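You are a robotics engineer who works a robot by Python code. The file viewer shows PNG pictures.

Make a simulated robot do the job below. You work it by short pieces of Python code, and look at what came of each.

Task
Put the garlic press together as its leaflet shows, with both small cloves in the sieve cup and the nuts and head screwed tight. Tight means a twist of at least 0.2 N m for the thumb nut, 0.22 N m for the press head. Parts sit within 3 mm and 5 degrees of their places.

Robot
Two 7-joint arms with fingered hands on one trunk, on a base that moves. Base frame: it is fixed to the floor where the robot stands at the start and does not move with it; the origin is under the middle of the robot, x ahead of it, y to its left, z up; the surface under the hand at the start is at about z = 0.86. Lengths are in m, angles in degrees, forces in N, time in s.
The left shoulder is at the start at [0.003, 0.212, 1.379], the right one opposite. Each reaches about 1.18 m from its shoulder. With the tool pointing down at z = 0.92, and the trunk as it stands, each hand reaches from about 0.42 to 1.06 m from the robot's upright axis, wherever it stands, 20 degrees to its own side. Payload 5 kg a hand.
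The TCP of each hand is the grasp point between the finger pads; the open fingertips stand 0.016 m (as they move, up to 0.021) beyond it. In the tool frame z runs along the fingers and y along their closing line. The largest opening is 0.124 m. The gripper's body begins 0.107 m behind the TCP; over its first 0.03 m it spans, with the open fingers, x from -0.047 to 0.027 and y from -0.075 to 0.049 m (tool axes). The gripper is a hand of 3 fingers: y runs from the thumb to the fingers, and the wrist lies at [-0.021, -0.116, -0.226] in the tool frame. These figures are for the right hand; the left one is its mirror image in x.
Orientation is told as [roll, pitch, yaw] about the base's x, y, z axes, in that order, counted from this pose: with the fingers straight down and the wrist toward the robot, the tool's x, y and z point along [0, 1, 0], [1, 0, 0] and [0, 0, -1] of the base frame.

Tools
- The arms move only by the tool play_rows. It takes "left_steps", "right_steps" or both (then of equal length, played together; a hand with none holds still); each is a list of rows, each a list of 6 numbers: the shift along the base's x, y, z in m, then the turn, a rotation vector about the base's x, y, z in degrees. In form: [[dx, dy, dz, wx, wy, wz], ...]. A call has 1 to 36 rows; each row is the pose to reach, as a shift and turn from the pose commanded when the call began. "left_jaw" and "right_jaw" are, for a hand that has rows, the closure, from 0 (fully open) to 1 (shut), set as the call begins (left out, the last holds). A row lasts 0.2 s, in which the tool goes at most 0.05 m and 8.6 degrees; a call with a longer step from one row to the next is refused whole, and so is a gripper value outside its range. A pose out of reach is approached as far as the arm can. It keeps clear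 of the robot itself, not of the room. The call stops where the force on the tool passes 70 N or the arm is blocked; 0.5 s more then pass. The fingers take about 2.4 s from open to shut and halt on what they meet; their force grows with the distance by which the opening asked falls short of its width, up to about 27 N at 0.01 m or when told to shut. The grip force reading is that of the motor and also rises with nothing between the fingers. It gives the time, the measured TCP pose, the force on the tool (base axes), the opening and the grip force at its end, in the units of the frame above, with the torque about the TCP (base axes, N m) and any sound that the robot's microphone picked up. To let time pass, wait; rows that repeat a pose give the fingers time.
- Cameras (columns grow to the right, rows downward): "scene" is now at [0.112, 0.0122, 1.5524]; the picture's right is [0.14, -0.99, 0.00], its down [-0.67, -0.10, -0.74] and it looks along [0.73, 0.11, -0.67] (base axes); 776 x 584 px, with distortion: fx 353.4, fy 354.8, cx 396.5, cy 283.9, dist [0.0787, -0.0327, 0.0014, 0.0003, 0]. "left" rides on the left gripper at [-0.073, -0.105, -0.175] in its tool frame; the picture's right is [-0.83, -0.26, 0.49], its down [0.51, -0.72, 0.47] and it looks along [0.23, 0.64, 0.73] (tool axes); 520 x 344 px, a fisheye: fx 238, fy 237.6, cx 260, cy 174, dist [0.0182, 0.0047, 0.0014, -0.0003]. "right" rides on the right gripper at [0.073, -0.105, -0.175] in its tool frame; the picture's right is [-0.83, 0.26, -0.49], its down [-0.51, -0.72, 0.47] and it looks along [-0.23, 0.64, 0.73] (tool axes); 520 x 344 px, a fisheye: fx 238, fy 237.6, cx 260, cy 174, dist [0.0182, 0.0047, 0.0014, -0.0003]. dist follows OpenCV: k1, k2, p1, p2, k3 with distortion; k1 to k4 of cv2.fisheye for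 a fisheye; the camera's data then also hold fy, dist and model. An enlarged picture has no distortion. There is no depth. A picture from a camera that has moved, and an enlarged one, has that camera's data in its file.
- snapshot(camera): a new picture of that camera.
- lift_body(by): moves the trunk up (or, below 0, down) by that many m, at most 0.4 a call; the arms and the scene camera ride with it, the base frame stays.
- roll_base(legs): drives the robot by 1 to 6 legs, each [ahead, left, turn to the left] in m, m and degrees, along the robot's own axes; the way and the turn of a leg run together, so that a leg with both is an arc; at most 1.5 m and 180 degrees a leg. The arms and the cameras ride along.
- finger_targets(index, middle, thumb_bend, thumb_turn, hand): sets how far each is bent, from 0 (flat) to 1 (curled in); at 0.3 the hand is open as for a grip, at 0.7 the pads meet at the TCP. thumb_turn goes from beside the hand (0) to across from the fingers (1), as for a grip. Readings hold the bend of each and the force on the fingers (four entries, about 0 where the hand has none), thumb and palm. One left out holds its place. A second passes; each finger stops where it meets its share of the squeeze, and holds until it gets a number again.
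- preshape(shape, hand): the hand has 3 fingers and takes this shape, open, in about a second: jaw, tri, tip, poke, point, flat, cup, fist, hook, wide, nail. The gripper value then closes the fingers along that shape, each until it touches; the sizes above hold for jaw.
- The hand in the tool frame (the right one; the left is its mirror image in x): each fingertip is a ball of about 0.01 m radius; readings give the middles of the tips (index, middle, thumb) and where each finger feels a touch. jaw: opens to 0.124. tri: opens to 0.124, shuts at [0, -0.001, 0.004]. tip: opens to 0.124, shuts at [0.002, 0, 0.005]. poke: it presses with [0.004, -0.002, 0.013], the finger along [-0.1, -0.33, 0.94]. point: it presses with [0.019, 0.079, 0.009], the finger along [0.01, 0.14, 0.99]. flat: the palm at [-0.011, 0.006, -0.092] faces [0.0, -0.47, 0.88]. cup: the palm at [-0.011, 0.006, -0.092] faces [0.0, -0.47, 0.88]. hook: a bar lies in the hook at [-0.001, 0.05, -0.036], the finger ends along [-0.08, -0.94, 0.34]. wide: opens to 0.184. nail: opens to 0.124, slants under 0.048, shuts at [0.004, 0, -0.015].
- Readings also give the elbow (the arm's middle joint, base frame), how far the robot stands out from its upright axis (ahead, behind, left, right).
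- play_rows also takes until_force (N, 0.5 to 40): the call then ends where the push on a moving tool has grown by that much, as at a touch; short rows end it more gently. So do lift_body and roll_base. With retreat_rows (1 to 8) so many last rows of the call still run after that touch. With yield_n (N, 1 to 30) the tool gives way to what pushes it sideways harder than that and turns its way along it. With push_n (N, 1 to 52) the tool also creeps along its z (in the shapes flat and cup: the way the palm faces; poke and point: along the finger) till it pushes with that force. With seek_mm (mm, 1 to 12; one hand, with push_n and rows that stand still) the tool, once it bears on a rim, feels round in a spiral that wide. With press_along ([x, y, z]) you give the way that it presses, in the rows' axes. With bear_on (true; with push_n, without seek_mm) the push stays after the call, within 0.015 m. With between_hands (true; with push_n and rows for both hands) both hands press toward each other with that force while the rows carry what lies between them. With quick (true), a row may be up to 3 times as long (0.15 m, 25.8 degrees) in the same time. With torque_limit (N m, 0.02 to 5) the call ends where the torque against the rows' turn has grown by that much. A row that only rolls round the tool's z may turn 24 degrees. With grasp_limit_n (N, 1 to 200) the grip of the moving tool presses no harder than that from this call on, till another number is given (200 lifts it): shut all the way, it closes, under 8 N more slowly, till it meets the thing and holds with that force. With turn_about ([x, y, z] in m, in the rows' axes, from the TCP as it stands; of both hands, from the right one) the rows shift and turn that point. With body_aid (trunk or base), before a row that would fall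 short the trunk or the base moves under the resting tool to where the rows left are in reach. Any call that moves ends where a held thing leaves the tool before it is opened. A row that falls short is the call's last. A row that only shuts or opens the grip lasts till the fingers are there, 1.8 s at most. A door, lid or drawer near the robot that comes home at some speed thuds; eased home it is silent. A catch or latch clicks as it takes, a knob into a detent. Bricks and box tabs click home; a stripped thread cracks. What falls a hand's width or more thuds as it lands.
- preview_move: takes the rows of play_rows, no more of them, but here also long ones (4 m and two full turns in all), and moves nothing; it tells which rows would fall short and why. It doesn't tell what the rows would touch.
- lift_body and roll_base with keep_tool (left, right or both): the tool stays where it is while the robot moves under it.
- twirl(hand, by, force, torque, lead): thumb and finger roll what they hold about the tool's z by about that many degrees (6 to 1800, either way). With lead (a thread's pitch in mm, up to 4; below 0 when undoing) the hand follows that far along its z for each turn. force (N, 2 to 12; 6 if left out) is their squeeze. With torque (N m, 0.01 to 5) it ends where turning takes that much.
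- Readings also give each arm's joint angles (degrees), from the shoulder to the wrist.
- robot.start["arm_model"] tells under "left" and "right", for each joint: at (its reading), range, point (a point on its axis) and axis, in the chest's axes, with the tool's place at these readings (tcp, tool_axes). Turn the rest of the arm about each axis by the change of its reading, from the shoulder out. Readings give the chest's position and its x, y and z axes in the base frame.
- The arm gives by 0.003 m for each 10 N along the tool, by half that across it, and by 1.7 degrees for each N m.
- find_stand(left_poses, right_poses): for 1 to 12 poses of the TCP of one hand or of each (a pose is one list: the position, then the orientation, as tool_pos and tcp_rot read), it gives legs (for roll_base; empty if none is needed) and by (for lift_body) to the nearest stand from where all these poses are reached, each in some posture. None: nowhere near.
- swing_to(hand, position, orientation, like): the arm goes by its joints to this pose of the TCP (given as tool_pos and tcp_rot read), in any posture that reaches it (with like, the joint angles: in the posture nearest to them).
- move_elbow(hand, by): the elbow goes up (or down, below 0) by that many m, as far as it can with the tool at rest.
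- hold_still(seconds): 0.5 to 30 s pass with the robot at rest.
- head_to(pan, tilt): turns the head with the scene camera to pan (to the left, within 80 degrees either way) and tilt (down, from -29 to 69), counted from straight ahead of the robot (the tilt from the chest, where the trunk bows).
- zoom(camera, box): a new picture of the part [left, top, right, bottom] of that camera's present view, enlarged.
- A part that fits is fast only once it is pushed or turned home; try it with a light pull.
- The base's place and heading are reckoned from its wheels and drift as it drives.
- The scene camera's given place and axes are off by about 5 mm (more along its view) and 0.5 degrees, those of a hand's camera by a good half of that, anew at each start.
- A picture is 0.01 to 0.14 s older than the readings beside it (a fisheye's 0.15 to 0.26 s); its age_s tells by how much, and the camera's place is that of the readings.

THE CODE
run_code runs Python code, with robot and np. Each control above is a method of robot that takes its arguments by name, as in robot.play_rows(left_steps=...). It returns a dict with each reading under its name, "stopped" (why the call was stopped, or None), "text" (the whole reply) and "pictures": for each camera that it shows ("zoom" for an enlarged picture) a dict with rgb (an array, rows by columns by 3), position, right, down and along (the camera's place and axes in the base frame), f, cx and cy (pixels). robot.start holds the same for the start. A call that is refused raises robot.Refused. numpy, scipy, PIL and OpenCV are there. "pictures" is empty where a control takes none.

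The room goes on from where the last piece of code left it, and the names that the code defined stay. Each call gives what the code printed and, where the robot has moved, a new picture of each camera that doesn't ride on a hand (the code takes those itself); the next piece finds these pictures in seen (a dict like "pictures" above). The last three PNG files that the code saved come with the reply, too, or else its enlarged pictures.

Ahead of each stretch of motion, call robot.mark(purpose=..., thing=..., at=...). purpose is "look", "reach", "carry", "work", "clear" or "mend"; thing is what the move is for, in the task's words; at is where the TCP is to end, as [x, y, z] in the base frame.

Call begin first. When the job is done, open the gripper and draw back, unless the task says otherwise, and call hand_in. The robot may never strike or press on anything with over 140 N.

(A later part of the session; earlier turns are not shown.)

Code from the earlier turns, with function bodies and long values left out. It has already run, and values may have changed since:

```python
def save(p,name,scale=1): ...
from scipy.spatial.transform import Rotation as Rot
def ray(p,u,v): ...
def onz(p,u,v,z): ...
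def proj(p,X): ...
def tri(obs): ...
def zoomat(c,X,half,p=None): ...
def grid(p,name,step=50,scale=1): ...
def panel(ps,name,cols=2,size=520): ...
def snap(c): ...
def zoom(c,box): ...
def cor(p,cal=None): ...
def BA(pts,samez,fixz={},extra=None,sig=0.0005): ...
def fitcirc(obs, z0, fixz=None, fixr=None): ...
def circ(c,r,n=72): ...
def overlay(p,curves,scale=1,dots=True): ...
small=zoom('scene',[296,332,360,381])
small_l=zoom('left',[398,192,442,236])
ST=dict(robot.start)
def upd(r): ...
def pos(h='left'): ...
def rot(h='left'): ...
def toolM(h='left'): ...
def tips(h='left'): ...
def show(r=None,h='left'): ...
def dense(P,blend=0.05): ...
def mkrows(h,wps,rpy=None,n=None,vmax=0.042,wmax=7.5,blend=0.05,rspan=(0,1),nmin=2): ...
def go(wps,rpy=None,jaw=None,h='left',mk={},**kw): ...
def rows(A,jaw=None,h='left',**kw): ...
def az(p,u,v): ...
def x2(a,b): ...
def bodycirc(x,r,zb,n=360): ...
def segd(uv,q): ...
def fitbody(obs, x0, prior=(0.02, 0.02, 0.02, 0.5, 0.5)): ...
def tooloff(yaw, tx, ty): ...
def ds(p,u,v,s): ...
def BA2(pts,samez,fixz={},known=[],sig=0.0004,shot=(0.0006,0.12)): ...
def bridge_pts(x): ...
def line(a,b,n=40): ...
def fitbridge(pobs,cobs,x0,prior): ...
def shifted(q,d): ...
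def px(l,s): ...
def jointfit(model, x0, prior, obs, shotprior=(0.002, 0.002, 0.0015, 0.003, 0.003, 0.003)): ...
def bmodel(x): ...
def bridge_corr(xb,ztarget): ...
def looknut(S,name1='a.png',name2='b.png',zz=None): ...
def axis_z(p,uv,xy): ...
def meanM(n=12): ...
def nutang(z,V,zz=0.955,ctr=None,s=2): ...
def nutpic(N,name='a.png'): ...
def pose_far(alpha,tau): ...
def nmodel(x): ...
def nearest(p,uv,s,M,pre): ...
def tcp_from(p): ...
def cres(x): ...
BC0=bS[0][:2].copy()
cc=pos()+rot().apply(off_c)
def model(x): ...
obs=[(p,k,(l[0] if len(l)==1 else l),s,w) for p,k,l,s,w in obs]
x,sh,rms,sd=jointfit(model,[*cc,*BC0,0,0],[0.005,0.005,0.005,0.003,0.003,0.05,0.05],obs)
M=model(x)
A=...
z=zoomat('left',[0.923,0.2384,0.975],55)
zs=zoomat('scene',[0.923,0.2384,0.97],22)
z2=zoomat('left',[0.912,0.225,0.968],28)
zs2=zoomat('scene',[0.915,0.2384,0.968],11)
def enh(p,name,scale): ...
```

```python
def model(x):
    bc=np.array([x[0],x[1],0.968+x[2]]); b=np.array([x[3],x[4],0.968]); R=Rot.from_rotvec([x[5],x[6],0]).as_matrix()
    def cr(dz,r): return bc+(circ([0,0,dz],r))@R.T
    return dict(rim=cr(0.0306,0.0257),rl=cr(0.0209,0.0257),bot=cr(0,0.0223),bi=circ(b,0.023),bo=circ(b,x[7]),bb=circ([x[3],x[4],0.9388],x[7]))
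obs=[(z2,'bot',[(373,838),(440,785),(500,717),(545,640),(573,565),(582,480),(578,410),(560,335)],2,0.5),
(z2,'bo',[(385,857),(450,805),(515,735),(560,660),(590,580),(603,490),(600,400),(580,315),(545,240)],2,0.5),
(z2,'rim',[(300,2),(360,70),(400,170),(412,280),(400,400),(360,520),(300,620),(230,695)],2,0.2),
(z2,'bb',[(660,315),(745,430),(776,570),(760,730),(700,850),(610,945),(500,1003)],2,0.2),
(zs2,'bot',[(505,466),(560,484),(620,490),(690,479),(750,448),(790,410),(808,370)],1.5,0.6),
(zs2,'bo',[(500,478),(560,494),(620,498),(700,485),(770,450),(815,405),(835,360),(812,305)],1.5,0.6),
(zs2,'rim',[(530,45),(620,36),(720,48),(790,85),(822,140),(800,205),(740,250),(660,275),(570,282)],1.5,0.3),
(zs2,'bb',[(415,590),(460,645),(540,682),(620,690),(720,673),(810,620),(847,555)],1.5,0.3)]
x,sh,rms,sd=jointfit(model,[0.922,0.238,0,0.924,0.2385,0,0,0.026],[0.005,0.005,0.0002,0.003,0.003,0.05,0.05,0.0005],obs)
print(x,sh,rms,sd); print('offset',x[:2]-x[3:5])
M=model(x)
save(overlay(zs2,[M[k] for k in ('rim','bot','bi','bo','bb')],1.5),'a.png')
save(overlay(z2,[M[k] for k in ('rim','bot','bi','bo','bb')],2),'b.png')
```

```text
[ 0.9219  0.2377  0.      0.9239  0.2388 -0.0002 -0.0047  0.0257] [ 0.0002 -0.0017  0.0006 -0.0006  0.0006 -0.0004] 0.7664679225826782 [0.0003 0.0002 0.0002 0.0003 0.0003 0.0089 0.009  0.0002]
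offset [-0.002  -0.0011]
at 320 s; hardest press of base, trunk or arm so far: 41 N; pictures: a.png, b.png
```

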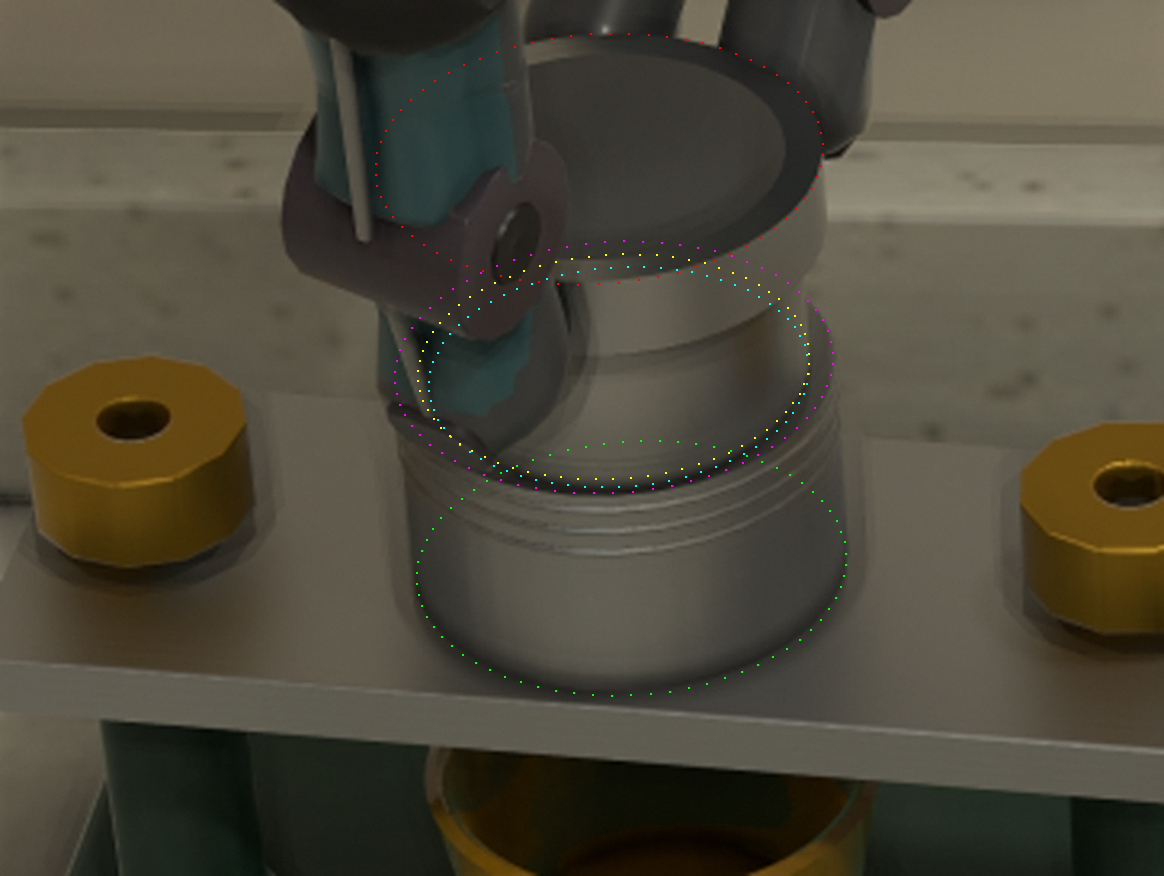

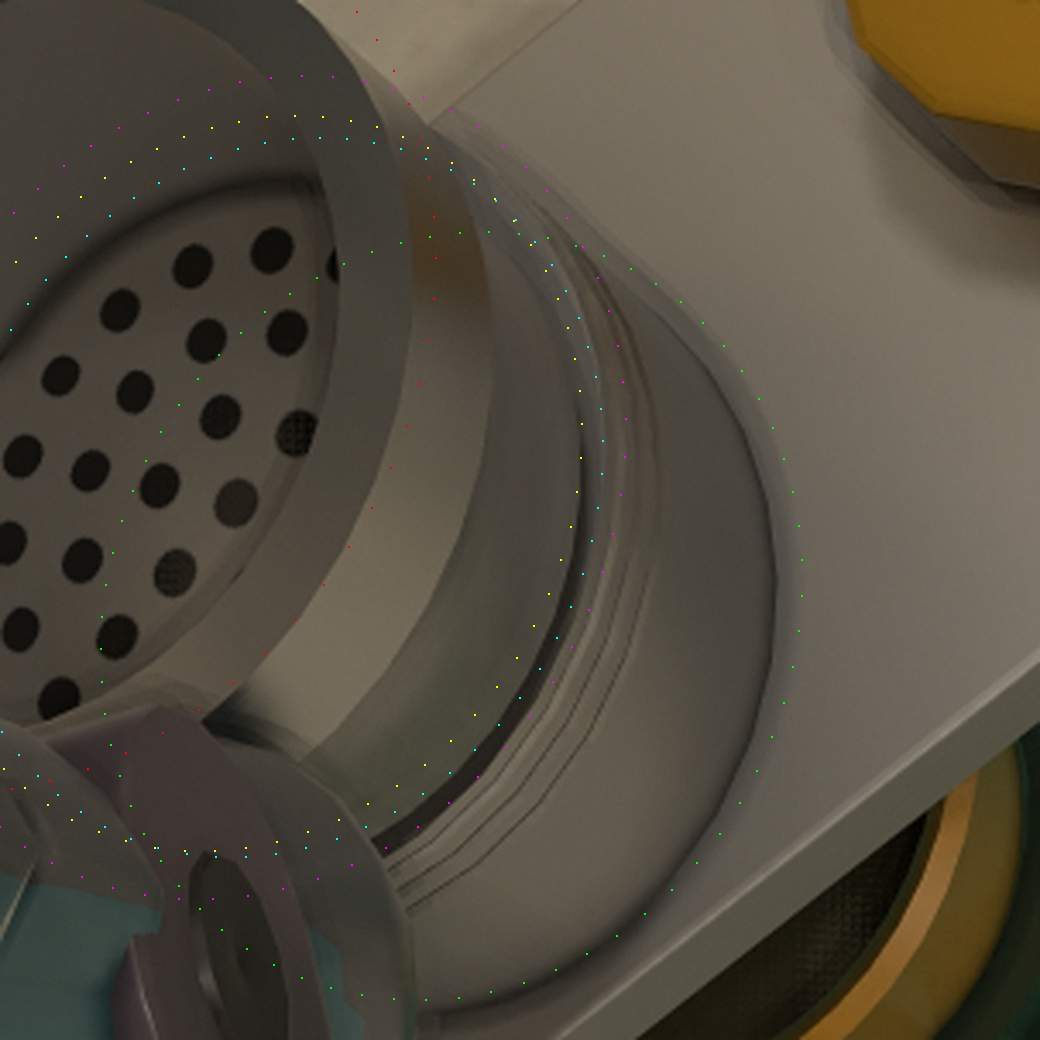

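```python
dx,dy=0.0024,0.0009
A=[[dx/2,dy/2,0.0003],[dx,dy,0.0],[dx,dy,-0.001]]+[[dx,dy,-d] for d in (0.003,0.006,0.010,0.014,0.018,0.021)]
r=rows(A,until_force=4)
z=zoomat('left',[0.923,0.2384,0.975],55); zs=zoomat('scene',[0.923,0.2384,0.97],15)
print(tcp_from(snap('left')))
enh(z,'z.png',2); enh(zs,'zs.png',1.5)
```

```text
stopped: None
t 322.6 pos [0.9237, 0.2398, 0.9771] rot [0.2, -0.3, -10.3] F [0.3, 1.2, -0.5] M [0.01, -0.03, 0.02] w 0.0407 gf 11.1
  elbow [0.3861, 0.3649, 1.1324] ff [6.2, 5.3, 0.0, 0.0, 10.8, 0.1] tips [[-0.0114, 0.0302, 0.005], [0.0126, 0.0283, 0.0051], [-0.0005, -0.0337, 0.0042]] chest [-0.0168, 0.0005, 1.3806]
   ["left joints allow a turn about the tool's z of: [50.0, -100.0]", 'hardest press of base, trunk or arm so far: 41 N']
(array([0.9235, 0.2403, 0.9775]), array([  0.1112,  -0.2586, -10.2663]))
at 323 s; hardest press of base, trunk or arm so far: 41 N; pictures: scene, z.png, zs.png
```

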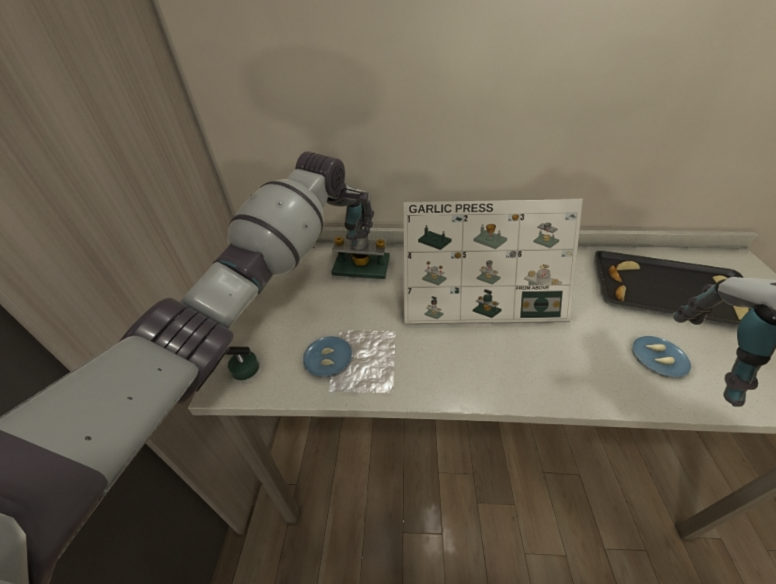

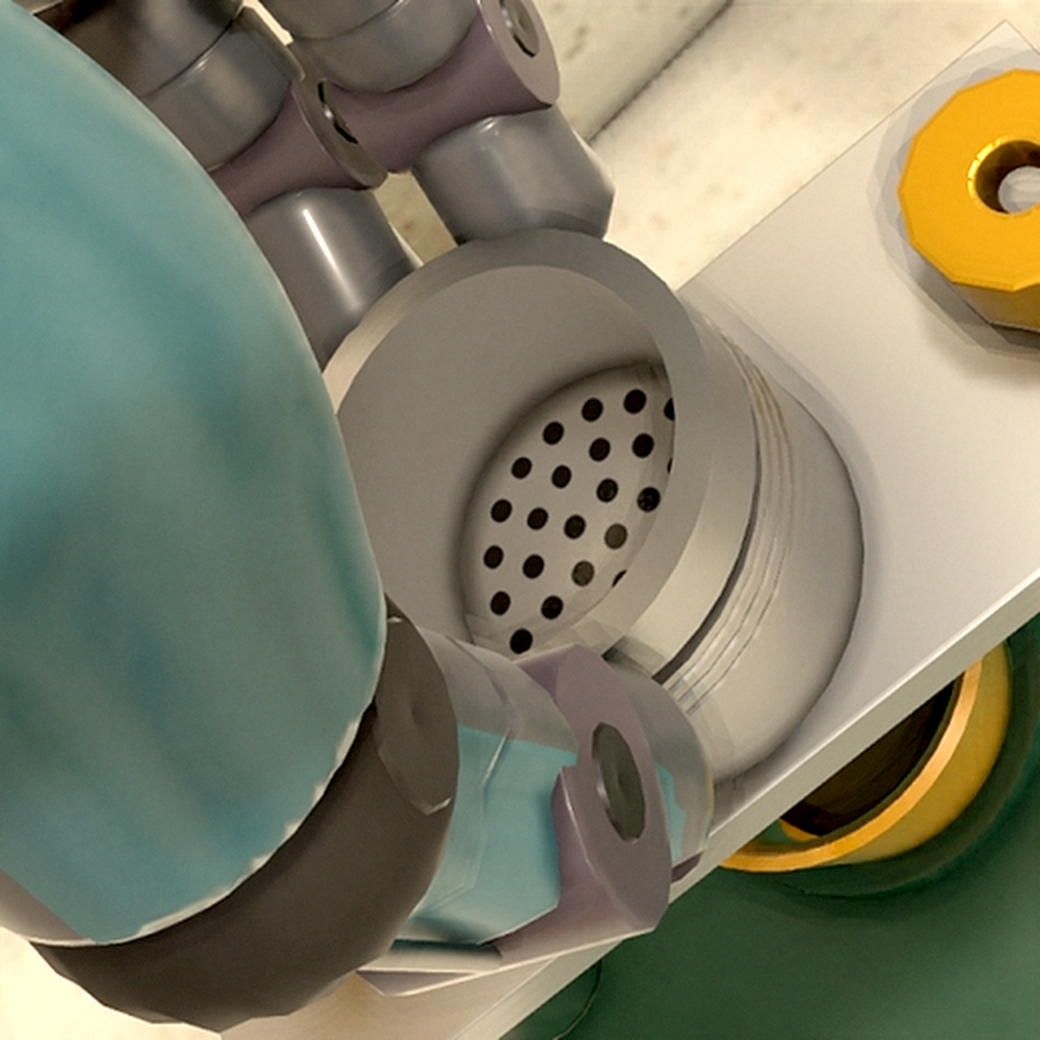

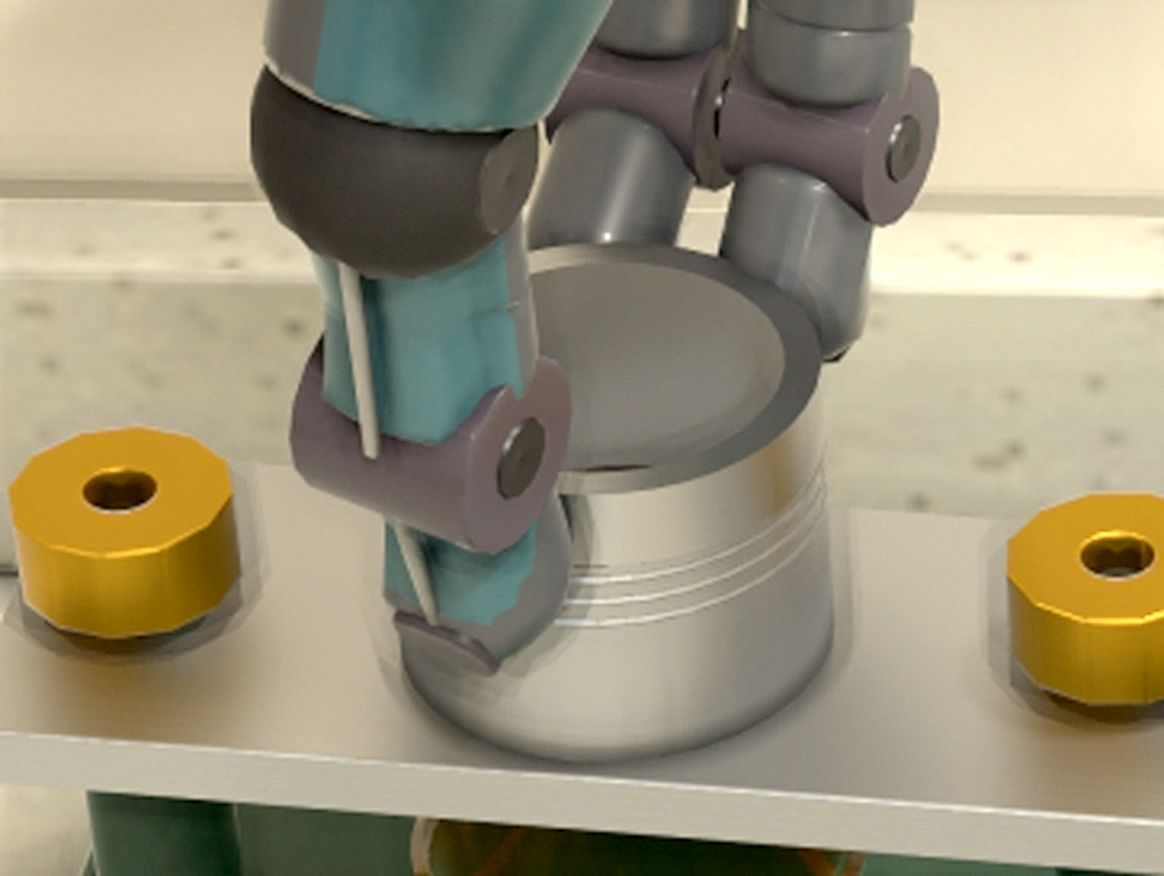

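```python
zc=zoomat('scene',[0.585,0.242,0.866],24)
enh(zc,'zc.png',1.5)
save(small,'small.png',1.5); save(small_l,'small_l.png',2)
print(zc['position'],small['position'],small_l['position'])
```

```text
[0.1131 0.0123 1.5519] [0.112  0.0122 1.5524] [0.4687 0.3753 1.3587]
at 323 s; hardest press of base, trunk or arm so far: 41 N; pictures: zc.png, small.png, small_l.png
```

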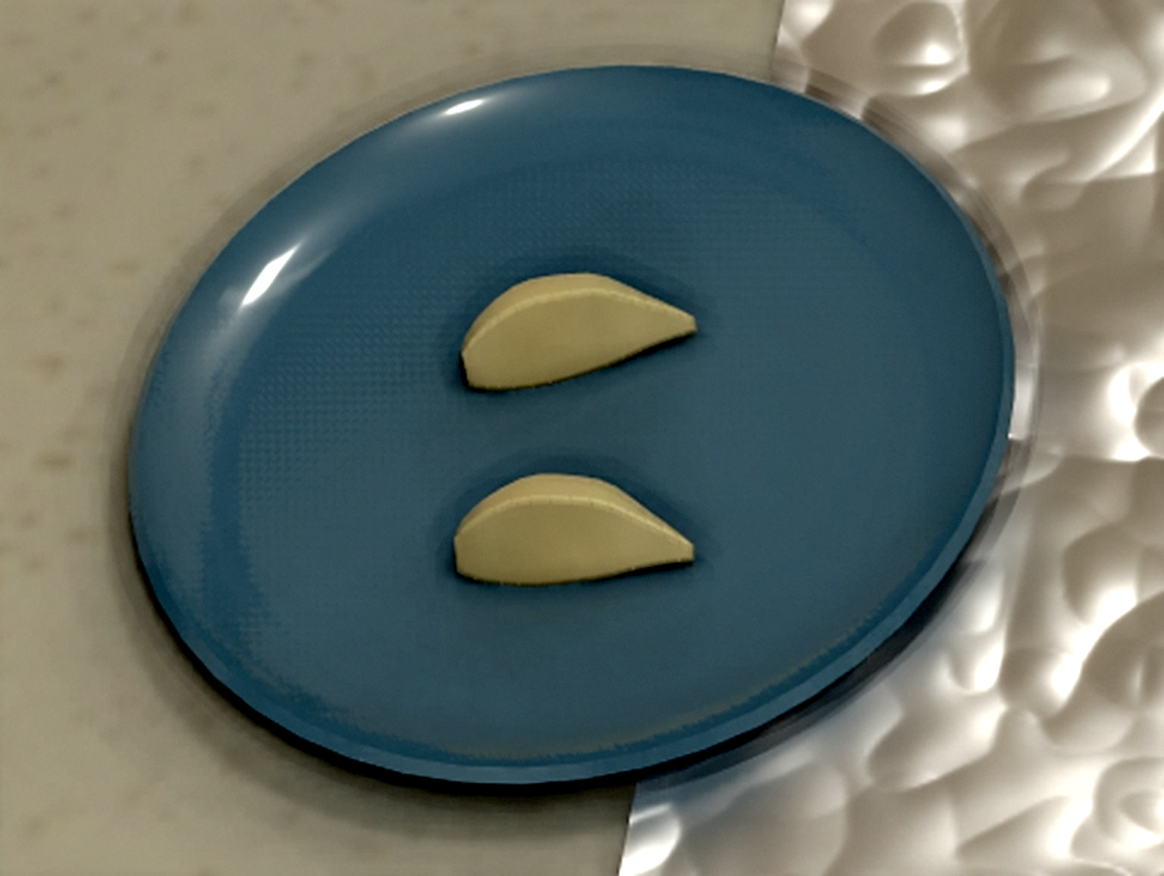

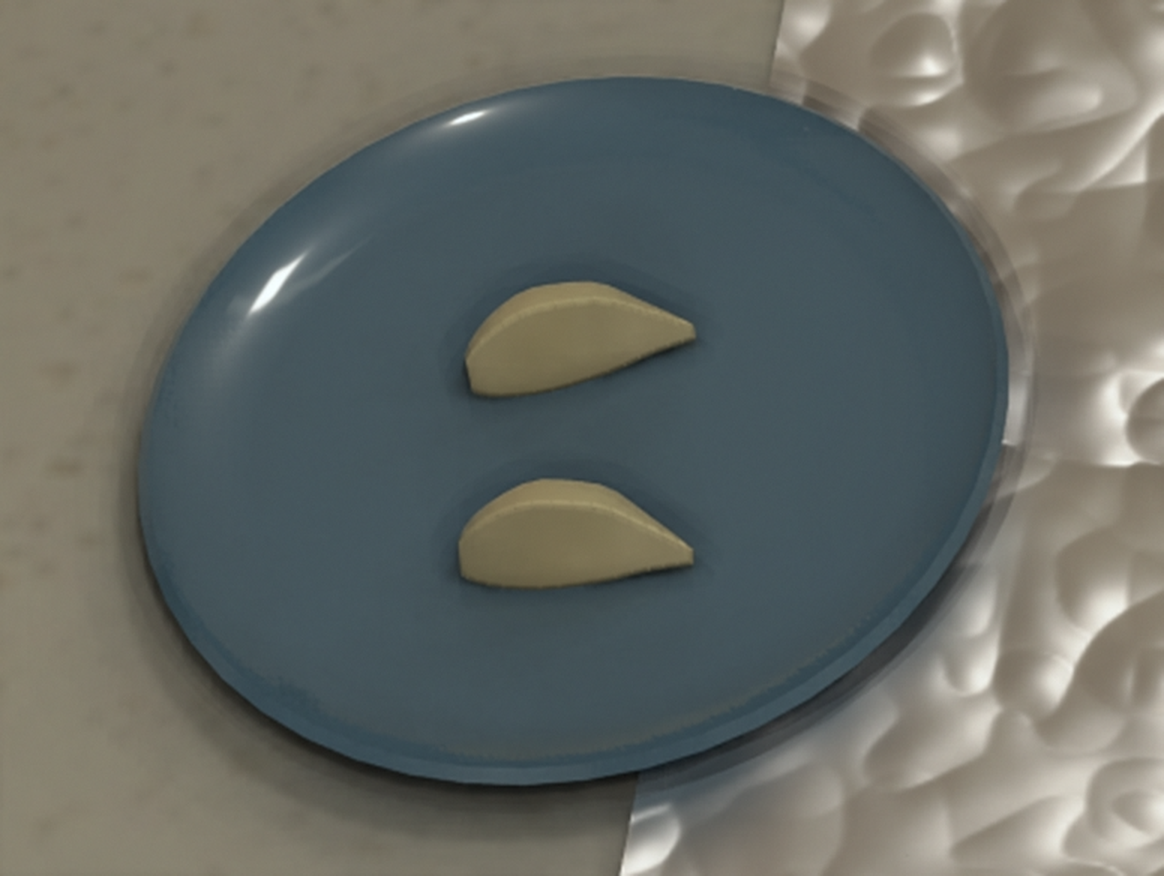

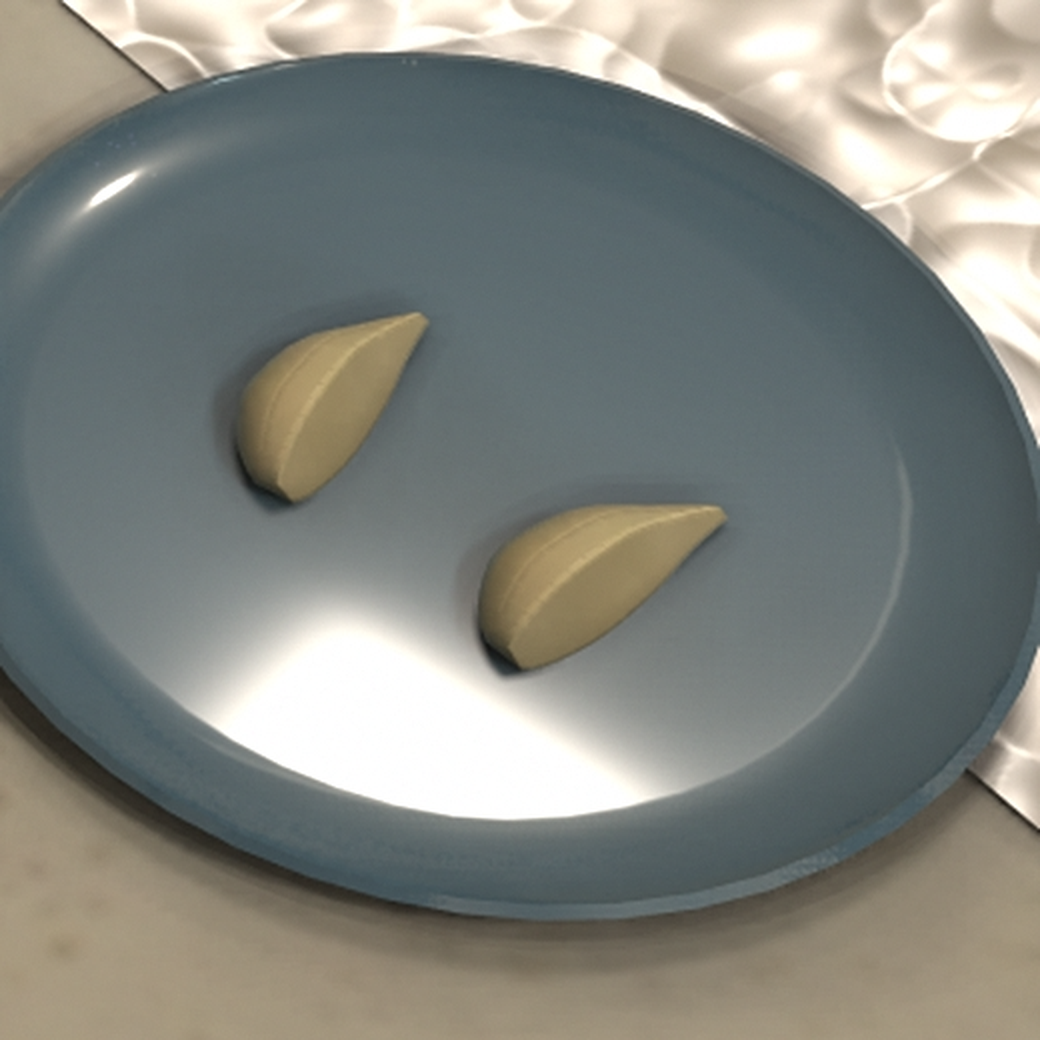

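```python
S,L=cor(small),cor(small_l)
def T(a,b):
    return tri([(S,*px(a,1.5)),(L,*px(b,2))])
for nm,a,b in [('A tip top',(692,325),(420,314)),('A tip bot',(695,337),(429,321)),('A bl top',(466,362),(277,487)),('A bl bot',(474,392),(296,502)),
               ('B tip top',(690,548),(718,506)),('B tip bot',(693,563),(727,517)),('B bl top',(459,545),(508,655)),('B bl bot',(462,575),(524,669))]:
    print(nm,*T(a,b))
def curve3(ps,pl):
    out=[]
    pl=px(pl,2)
    for a in ps:
        zz=np.linspace(0.855,0.89,351); X=np.array([onz(S,*px(a,1.5),q) for q in zz]); uv=proj(L,X)
        d=np.array([segd(pl,u) for u in uv]); i=np.argmin(np.abs(d)); out.append(X[i]); 
    return np.array(out)
print('B ridge\n',curve3([(480,522),(510,505),(545,500),(580,502),(615,509),(650,527)],[(508,655),(520,625),(545,590),(580,562),(620,537),(670,518),(718,506)]))
print('B low edge\n',curve3([(490,585),(530,588),(570,587),(610,579),(650,570)],[(524,669),(560,660),(600,636),(640,602),(690,550),(727,517)]))
print('A ridge\n',curve3([(490,328),(520,308),(555,298),(590,296),(625,300),(660,312)],[(277,487),(285,455),(302,415),(325,380),(355,348),(390,328),(420,314)]))
print('A low edge\n',curve3([(500,396),(540,391),(580,381),(620,366),(660,350)],[(296,502),(325,483),(355,450),(380,410),(405,362),(429,321)]))
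print('B back outline (left cam) at z .866/.870')
for b in [(490,640),(480,610),(486,575),(510,540),(550,515),(595,505),(650,505)]: print(onz(L,*px(b,2),0.866)[:2],onz(L,*px(b,2),0.870)[:2])
print('A back')
for b in [(250,475),(238,440),(242,400),(270,362),(315,333),(365,322)]: print(onz(L,*px(b,2),0.866)[:2],onz(L,*px(b,2),0.870)[:2])
```

```text
A tip top [0.6043 0.2328 0.8651] [0.0003, 0.0003]
A tip bot [0.6034 0.2323 0.8639] [0.0004, 0.0004]
A bl top [0.5925 0.26   0.8672] [0.0001, 0.0001]
A bl bot [0.5907 0.2587 0.8636] [0.0003, 0.0003]
B tip top [0.57   0.2233 0.8654] [0.0004, 0.0004]
B tip bot [0.5689 0.2229 0.8637] [0.0004, 0.0004]
B bl top [0.5647 0.2525 0.8669] [0.0001, 0.0001]
B bl bot [0.5629 0.2516 0.8636] [0.0004, 0.0004]
B ridge
 [[0.5665 0.2498 0.8699]
 [0.5682 0.246  0.872 ]
 [0.5693 0.2416 0.8725]
 [0.57   0.2373 0.8719]
 [0.5704 0.2329 0.8708]
 [0.5711 0.2291 0.8667]]
B low edge
 [[0.5634 0.2488 0.8608]
 [0.5634 0.2434 0.8613]
 [0.5645 0.2385 0.861 ]
 [0.5659 0.2335 0.8617]
 [0.5676 0.2286 0.8623]]
A ridge
 [[0.5951 0.2569 0.8716]
 [0.5975 0.2533 0.8734]
 [0.5997 0.2493 0.8734]
 [0.6015 0.2452 0.8723]
 [0.6029 0.2411 0.8704]
 [0.6041 0.2371 0.867 ]]
A low edge
 [[0.5918 0.2561 0.8614]
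 [0.5932 0.251  0.8616]
 [0.5954 0.2462 0.8618]
 [0.5982 0.2415 0.8623]
 [0.6011 0.2368 0.8628]]
B back outline (left cam) at z .866/.870
[0.5671 0.2527] [0.5663 0.2537]
[0.5705 0.2513] [0.5697 0.2523]
[0.5738 0.248 ] [0.5729 0.2491]
[0.5762 0.2432] [0.5753 0.2443]
[0.5769 0.2379] [0.576 0.239]
[0.5759 0.2333] [0.575  0.2344]
[0.5734 0.2287] [0.5725 0.2299]
A back
[0.5956 0.2612] [0.5945 0.2621]
[0.6    0.2595] [0.5989 0.2604]
[0.6042 0.2559] [0.603  0.2569]
[0.6069 0.2503] [0.6058 0.2513]
[0.6077 0.2438] [0.6066 0.2449]
[0.6063 0.2384] [0.6052 0.2395]
at 323 s; hardest press of base, trunk or arm so far: 41 N; pictures: none, as the robot has not moved
```

```python
robot.mark(purpose='clear',thing='sieve cup',at=[0.924,0.24,1.03])
r=rows([[0,0,0]],jaw=0.45)
if r['stopped'] is None:
    robot.mark(purpose='reach',thing='small clove',at=[0.570,0.241,0.925])
    r=go([[0.9237,0.2398,1.045],[0.70,0.24,1.02],[0.572,0.238,0.925]],rpy=[0,0,8],mk=dict(blend=0.04,rspan=(0.15,0.9)))
    print(ST['left_elbow'])
zs=zoomat('scene',[0.923,0.2384,0.96],22); enh(zs,'zs.png',1.5)
```

```text
stopped: None
t 324.2 pos [0.924, 0.2399, 0.9758] rot [0.2, -0.2, -10.3] F [0.7, -0.6, -0.3] M [0.02, 0.01, 0.0] w 0.0652 gf 0.1
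  elbow [0.3861, 0.3649, 1.1324] ff [0.1, 0.0, 0.0, 0.0, 0.1, 0.0] tips [[-0.013, 0.0438, 0.0055], [0.0123, 0.0445, 0.0058], [0.0001, -0.0451, 0.0042]] chest [-0.017, 0.0004, 1.3806]
   ["left joints allow a turn about the tool's z of: [50.0, -100.0]", 'hardest press of base, trunk or arm so far: 41 N']
stopped: None
t 327.4 pos [0.5715, 0.2368, 0.9246] rot [-0.3, 0.0, 8.1] F [0.2, 0.5, 0.0] M [-0.02, -0.01, -0.01] w 0.065 gf 0.2
  elbow [0.1216, 0.5025, 1.0169] ff [0.0, 0.0, 0.0, 0.0, 0.0, 0.0] tips [[-0.013, 0.0438, 0.0055], [0.0123, 0.0445, 0.0058], [0.0001, -0.0451, 0.0042]] chest [-0.0165, 0.0002, 1.3808]
   ["left joints allow a turn about the tool's z of: [240.0, -100.0]", 'hardest press of base, trunk or arm so far: 41 N']
[0.1216, 0.5025, 1.0169]
at 327 s; hardest press of base, trunk or arm so far: 41 N; pictures: scene, zs.png
```

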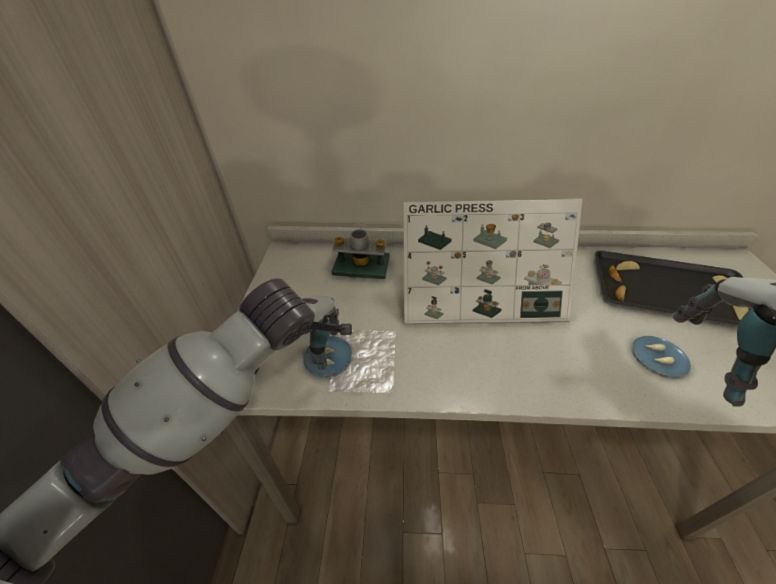

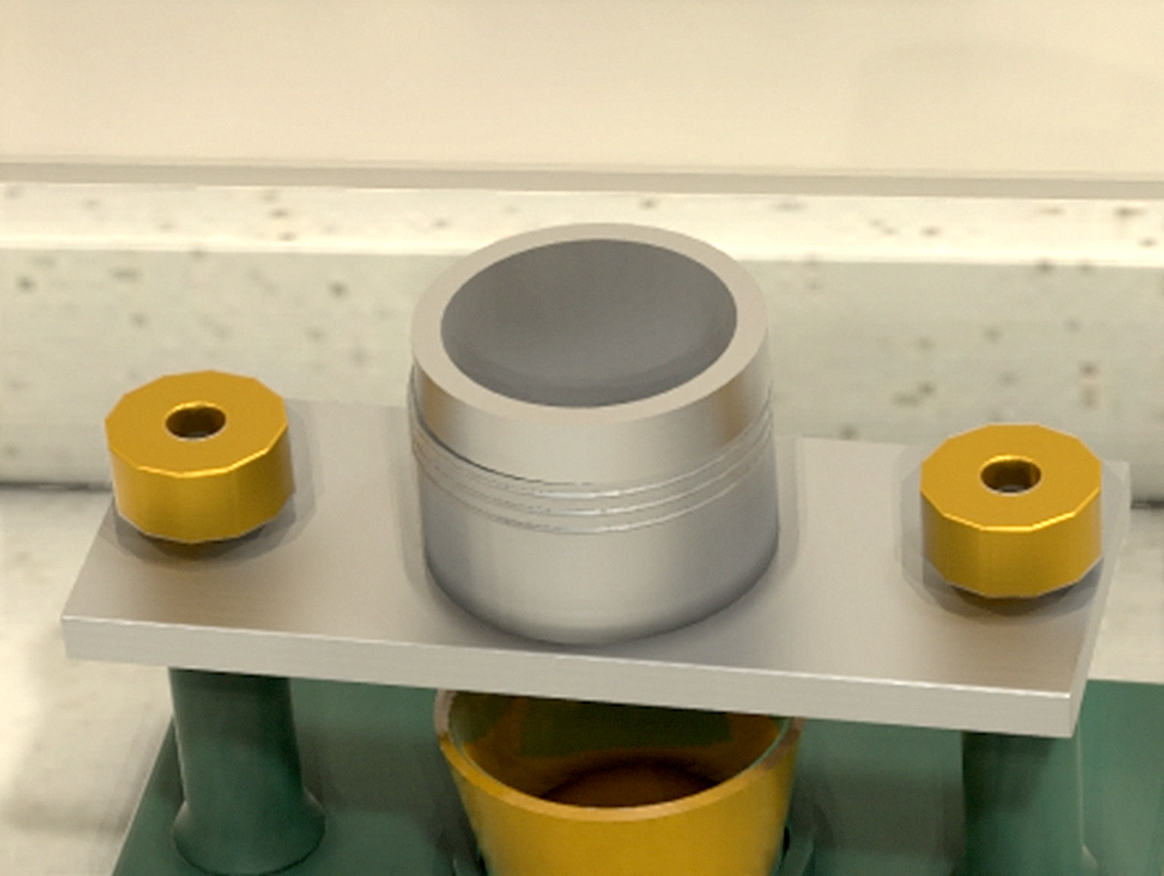

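```python
zs_cup=zs
r=upd(robot.preshape(shape='nail',hand='left')); show(r)
d=np.array([0.570,0.239,0.893])-pos()
A=[d*s for s in (0.05,0.15,0.3,0.45,0.6,0.75,0.87,0.96,1.0)]
r=rows(A,jaw=0.80,grasp_limit_n=5)
p=snap('left'); print(tcp_from(p))
z=zoomat('left',[0.575,0.2415,0.872],55,p); zs=zoomat('scene',[0.575,0.2415,0.875],20)
enh(z,'z.png',2); enh(zs,'zs.png',1.5)
```

```text
stopped: None
t 328.3 pos [0.5716, 0.2366, 0.925] rot [-0.2, 0.1, 8.1] F [0.0, -0.1, -0.2] M [0.0, 0.01, 0.03] w 0.1139 gf 0.1
  elbow [0.1216, 0.5025, 1.0169] ff [0.0, 0.1, 0.0, 0.0, 0.1, 0.0] tips [[0.0001, 0.0695, 0.0031], [0.0128, -0.0051, -0.0514], [0.0002, -0.0725, 0.002]] chest [-0.0163, 0.0001, 1.3808]
   ['hardest press of base, trunk or arm so far: 41 N']
stopped: None
t 330.7 pos [0.5682, 0.2415, 0.8936] rot [-0.2, 0.1, 8.1] F [-1.0, -1.2, 0.2] M [-0.01, 0.04, -0.02] w 0.025 gf 0.0
  elbow [0.1086, 0.4986, 1.01] ff [0.0, 0.0, 0.1, 0.1, 0.1, 0.0] tips [[-0.0052, 0.0205, -0.014], [0.0132, -0.0046, -0.0582], [-0.0027, -0.0244, -0.0155]] chest [-0.0164, 0.0001, 1.3808]
   ["left joints allow a turn about the tool's z of: [240.0, -110.0]", 'hardest press of base, trunk or arm so far: 41 N']
(array([0.5666, 0.24  , 0.8934]), array([-0.2069,  0.1325,  8.2446]))
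at 331 s; hardest press of base, trunk or arm so far: 41 N; pictures: scene, z.png, zs.png
```

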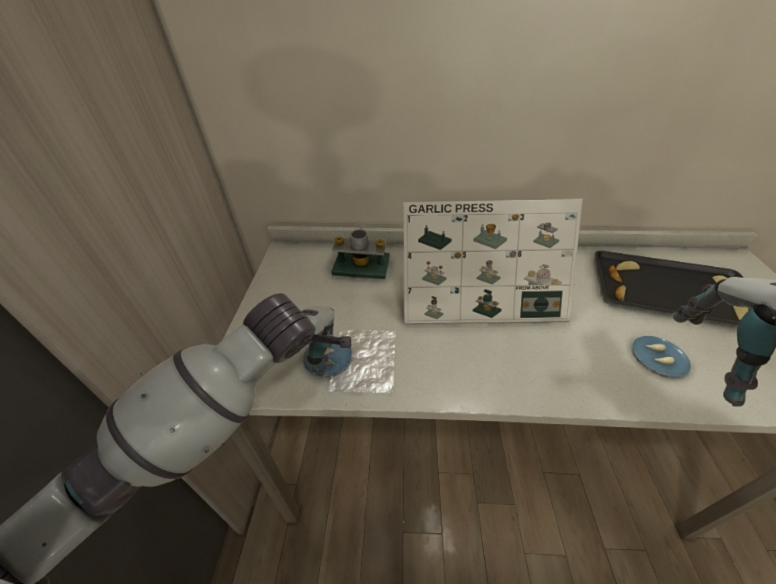

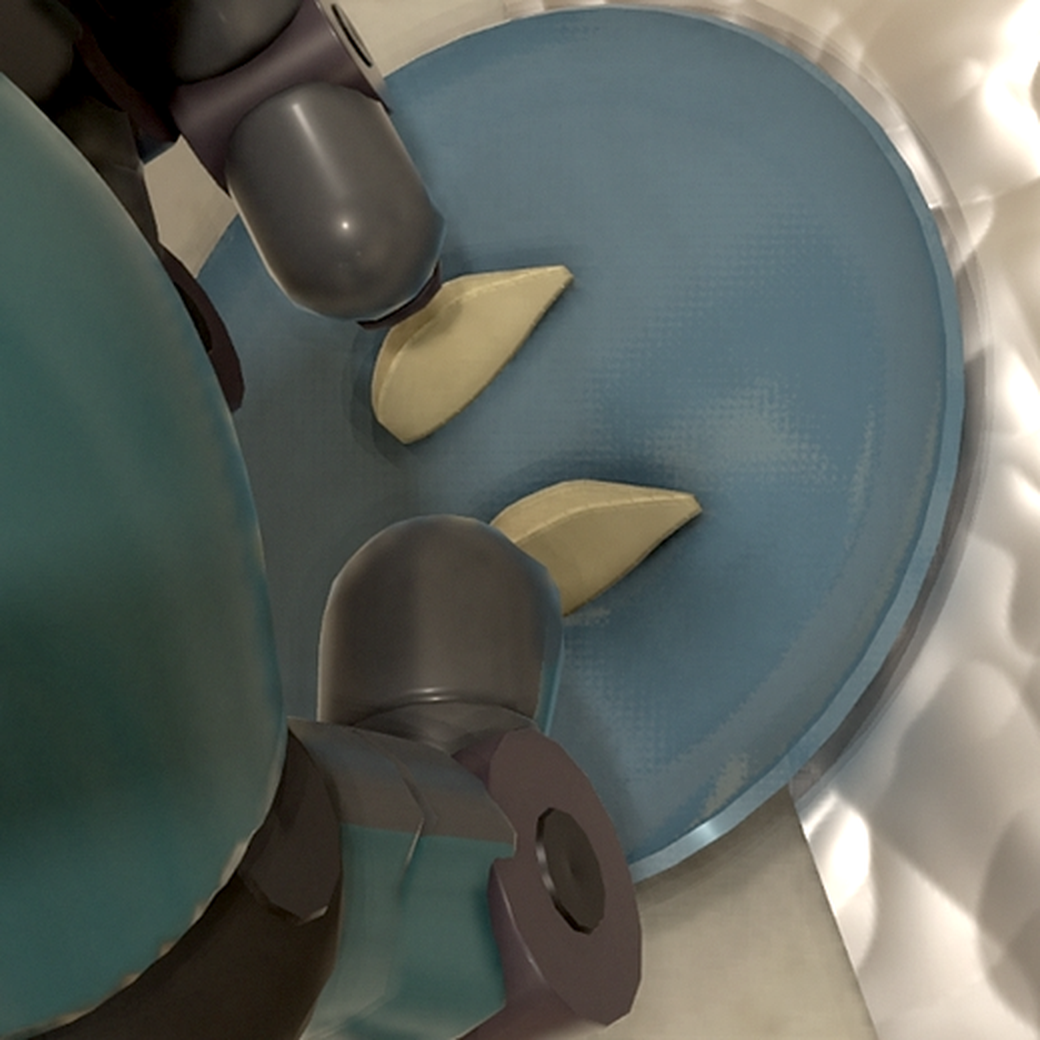

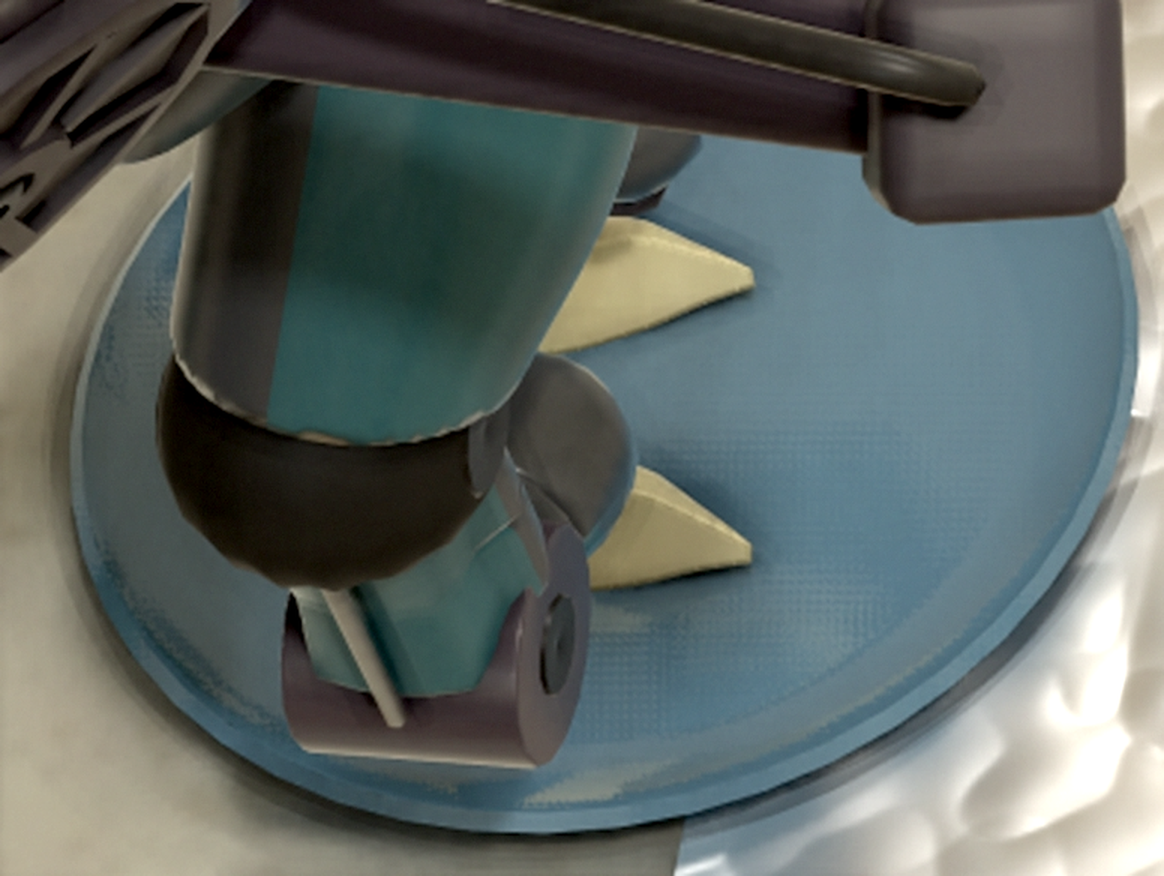

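```python
Z,ZS=cor(z),cor(zs)
tp,te=tcp_from(p); TM=toolM()
kn=tri([(Z,*px((571,868),2)),(ZS,*px((557,645),1.5))]); print('knuckle',kn,'tool',TM.T@(kn[0]-tp))
nl=tri([(Z,*px((436,288),2)),(ZS,*px((660,208),1.5))]); print('nail corner',nl,'tool',TM.T@(nl[0]-tp))
for nm,a,b,zz in [('B tip',(697,503),(750,552),0.8645),('A tip',(568,273),(753,280),0.8645)]:
    print(nm,tri([(Z,*px(a,2)),(ZS,*px(b,1.5))]),onz(Z,*px(a,2),zz),onz(ZS,*px(b,1.5),zz))
print('A bl bot',onz(Z,*px((408,442),2),0.8636))
print('B low edge',[onz(Z,*px(a,2),0.8618)[:2] for a in [(567,614),(610,585),(650,550)]])
tt=np.array(ST['left_fingertips']); print('tips',[tp+TM@t for t in tt])
# plate rim
rimpts_s=[(72,450),(100,600),(200,730),(370,810),(560,832),(800,785),(1000,655),(1110,490),(1137,330)]
rimpts_l=[(400,70),(520,18),(640,5),(780,45),(900,160),(955,310),(955,470),(900,630),(800,770),(650,875)]
def m(x): return dict(r=circ(x[:3],x[3]))
print(jointfit(m,[0.585,0.243,0.872,0.057],[0.01,0.01,0.01,0.01],[(zs,'r',rimpts_s,1.5,0.5),(z,'r',rimpts_l,2,0.5)]))
save(overlay(z,[np.array([tp+TM@t for t in tt])],2),'b.png')
```

```text
knuckle (array([0.5163, 0.2193, 0.9244]), [0.0004, 0.0004]) tool [-0.0136 -0.0527 -0.0309]
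nail corner (array([0.5766, 0.2287, 0.9118]), [0.0002, 0.0002]) tool [-0.0127  0.0083 -0.0184]
B tip (array([0.5636, 0.2206, 0.873 ]), [0.0002, 0.0002]) [0.5676 0.2237 0.8645] [0.5692 0.2231 0.8645]
A tip (array([0.5921, 0.2273, 0.88  ]), [0.0, 0.0]) [0.6018 0.2334 0.8645] [0.6032 0.2323 0.8645]
A bl bot [0.5888 0.259  0.8636]
B low edge [array([0.5617, 0.2429]), array([0.5632, 0.237 ]), array([0.5655, 0.2314])]
tips [array([0.5876, 0.2378, 0.9074]), array([0.5602, 0.2527, 0.9516]), array([0.5428, 0.234 , 0.9089])]
(array([0.5873, 0.2434, 0.8657, 0.0562]), array([ 0.0008, -0.0014,  0.0004, -0.0003, -0.0005, -0.0004]), 0.8316398182431739, array([0.002 , 0.0009, 0.0027, 0.0004]))
at 331 s; hardest press of base, trunk or arm so far: 41 N; pictures: b.png
```

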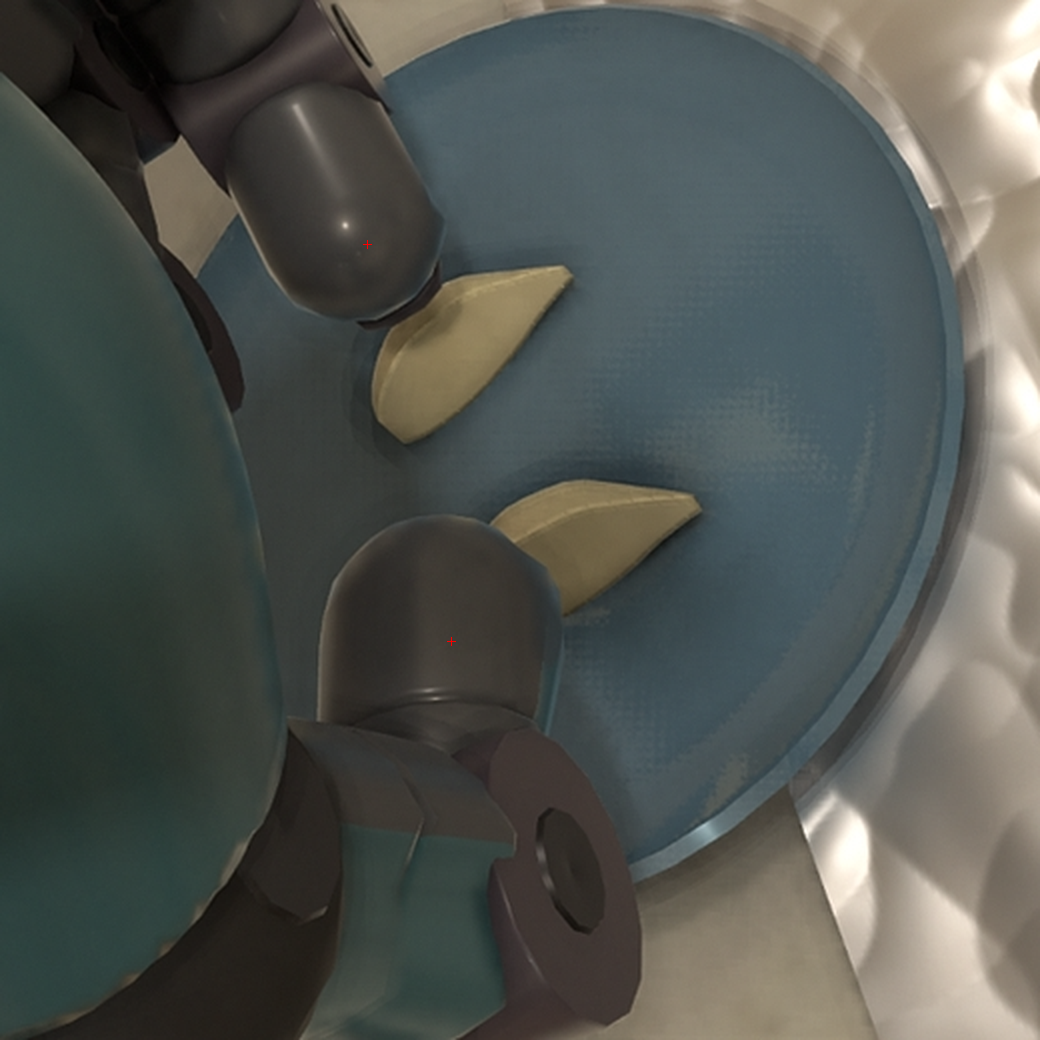

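```python
robot.mark(purpose='reach',thing='small clove',at=[0.572,0.246,0.859])
dx,dy=0.0028,0.0054
A=[[dx*s,dy*s,-d,0,0,-4*s] for s,d in ((0.4,0.003),(0.8,0.007),(1,0.012),(1,0.017),(1,0.022),(1,0.027),(1,0.031),(1,0.034),(1,0.037))]
r=rows(A,jaw=0.88,until_force=2.5)
p=snap('left'); tp,te=tcp_from(p); TM=toolM(); print(tp,te,[tp+TM@t for t in np.array(ST['left_fingertips'])])
z=zoomat('left',[0.575,0.2415,0.868],45,p); zs=zoomat('scene',[0.575,0.2415,0.875],20)
enh(z,'z.png',2); enh(zs,'zs.png',1.5)
```

```text
stopped: stopped in row 9 (left hand): the force on the tool changed by as much as was asked; the commanded pose now lies on the row's line, as far along as the tool got
t 333.0 pos [0.5725, 0.2457, 0.8657] rot [0.1, -0.1, 4.4] F [0.0, 0.7, 0.7] M [0.02, -0.02, -0.03] w 0.0146 gf 0.0
  elbow [0.1011, 0.5072, 1.0136] ff [1.3, 0.1, 0.0, 0.0, 0.0, 0.0] tips [[-0.0044, 0.0167, -0.0139], [0.0126, -0.0045, -0.0577], [-0.003, -0.0185, -0.0163]] chest [-0.0163, 0.0001, 1.3808]
   ["left joints allow a turn about the tool's z of: [230.0, -120.0]", 'hardest press of base, trunk or arm so far: 41 N', "stopped in row 9 (left hand): the force on the tool changed by as much as was asked; the commanded pose now lies on the row's line, as far along as the tool got"]
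[0.5702 0.2458 0.8654] [ 0.0935 -0.0661  4.478 ] [array([0.5871, 0.2427, 0.8794]), array([0.5646, 0.2579, 0.9232]), array([0.5519, 0.2414, 0.8817])]
at 333 s; hardest press of base, trunk or arm so far: 41 N; pictures: scene, z.png, zs.png
```

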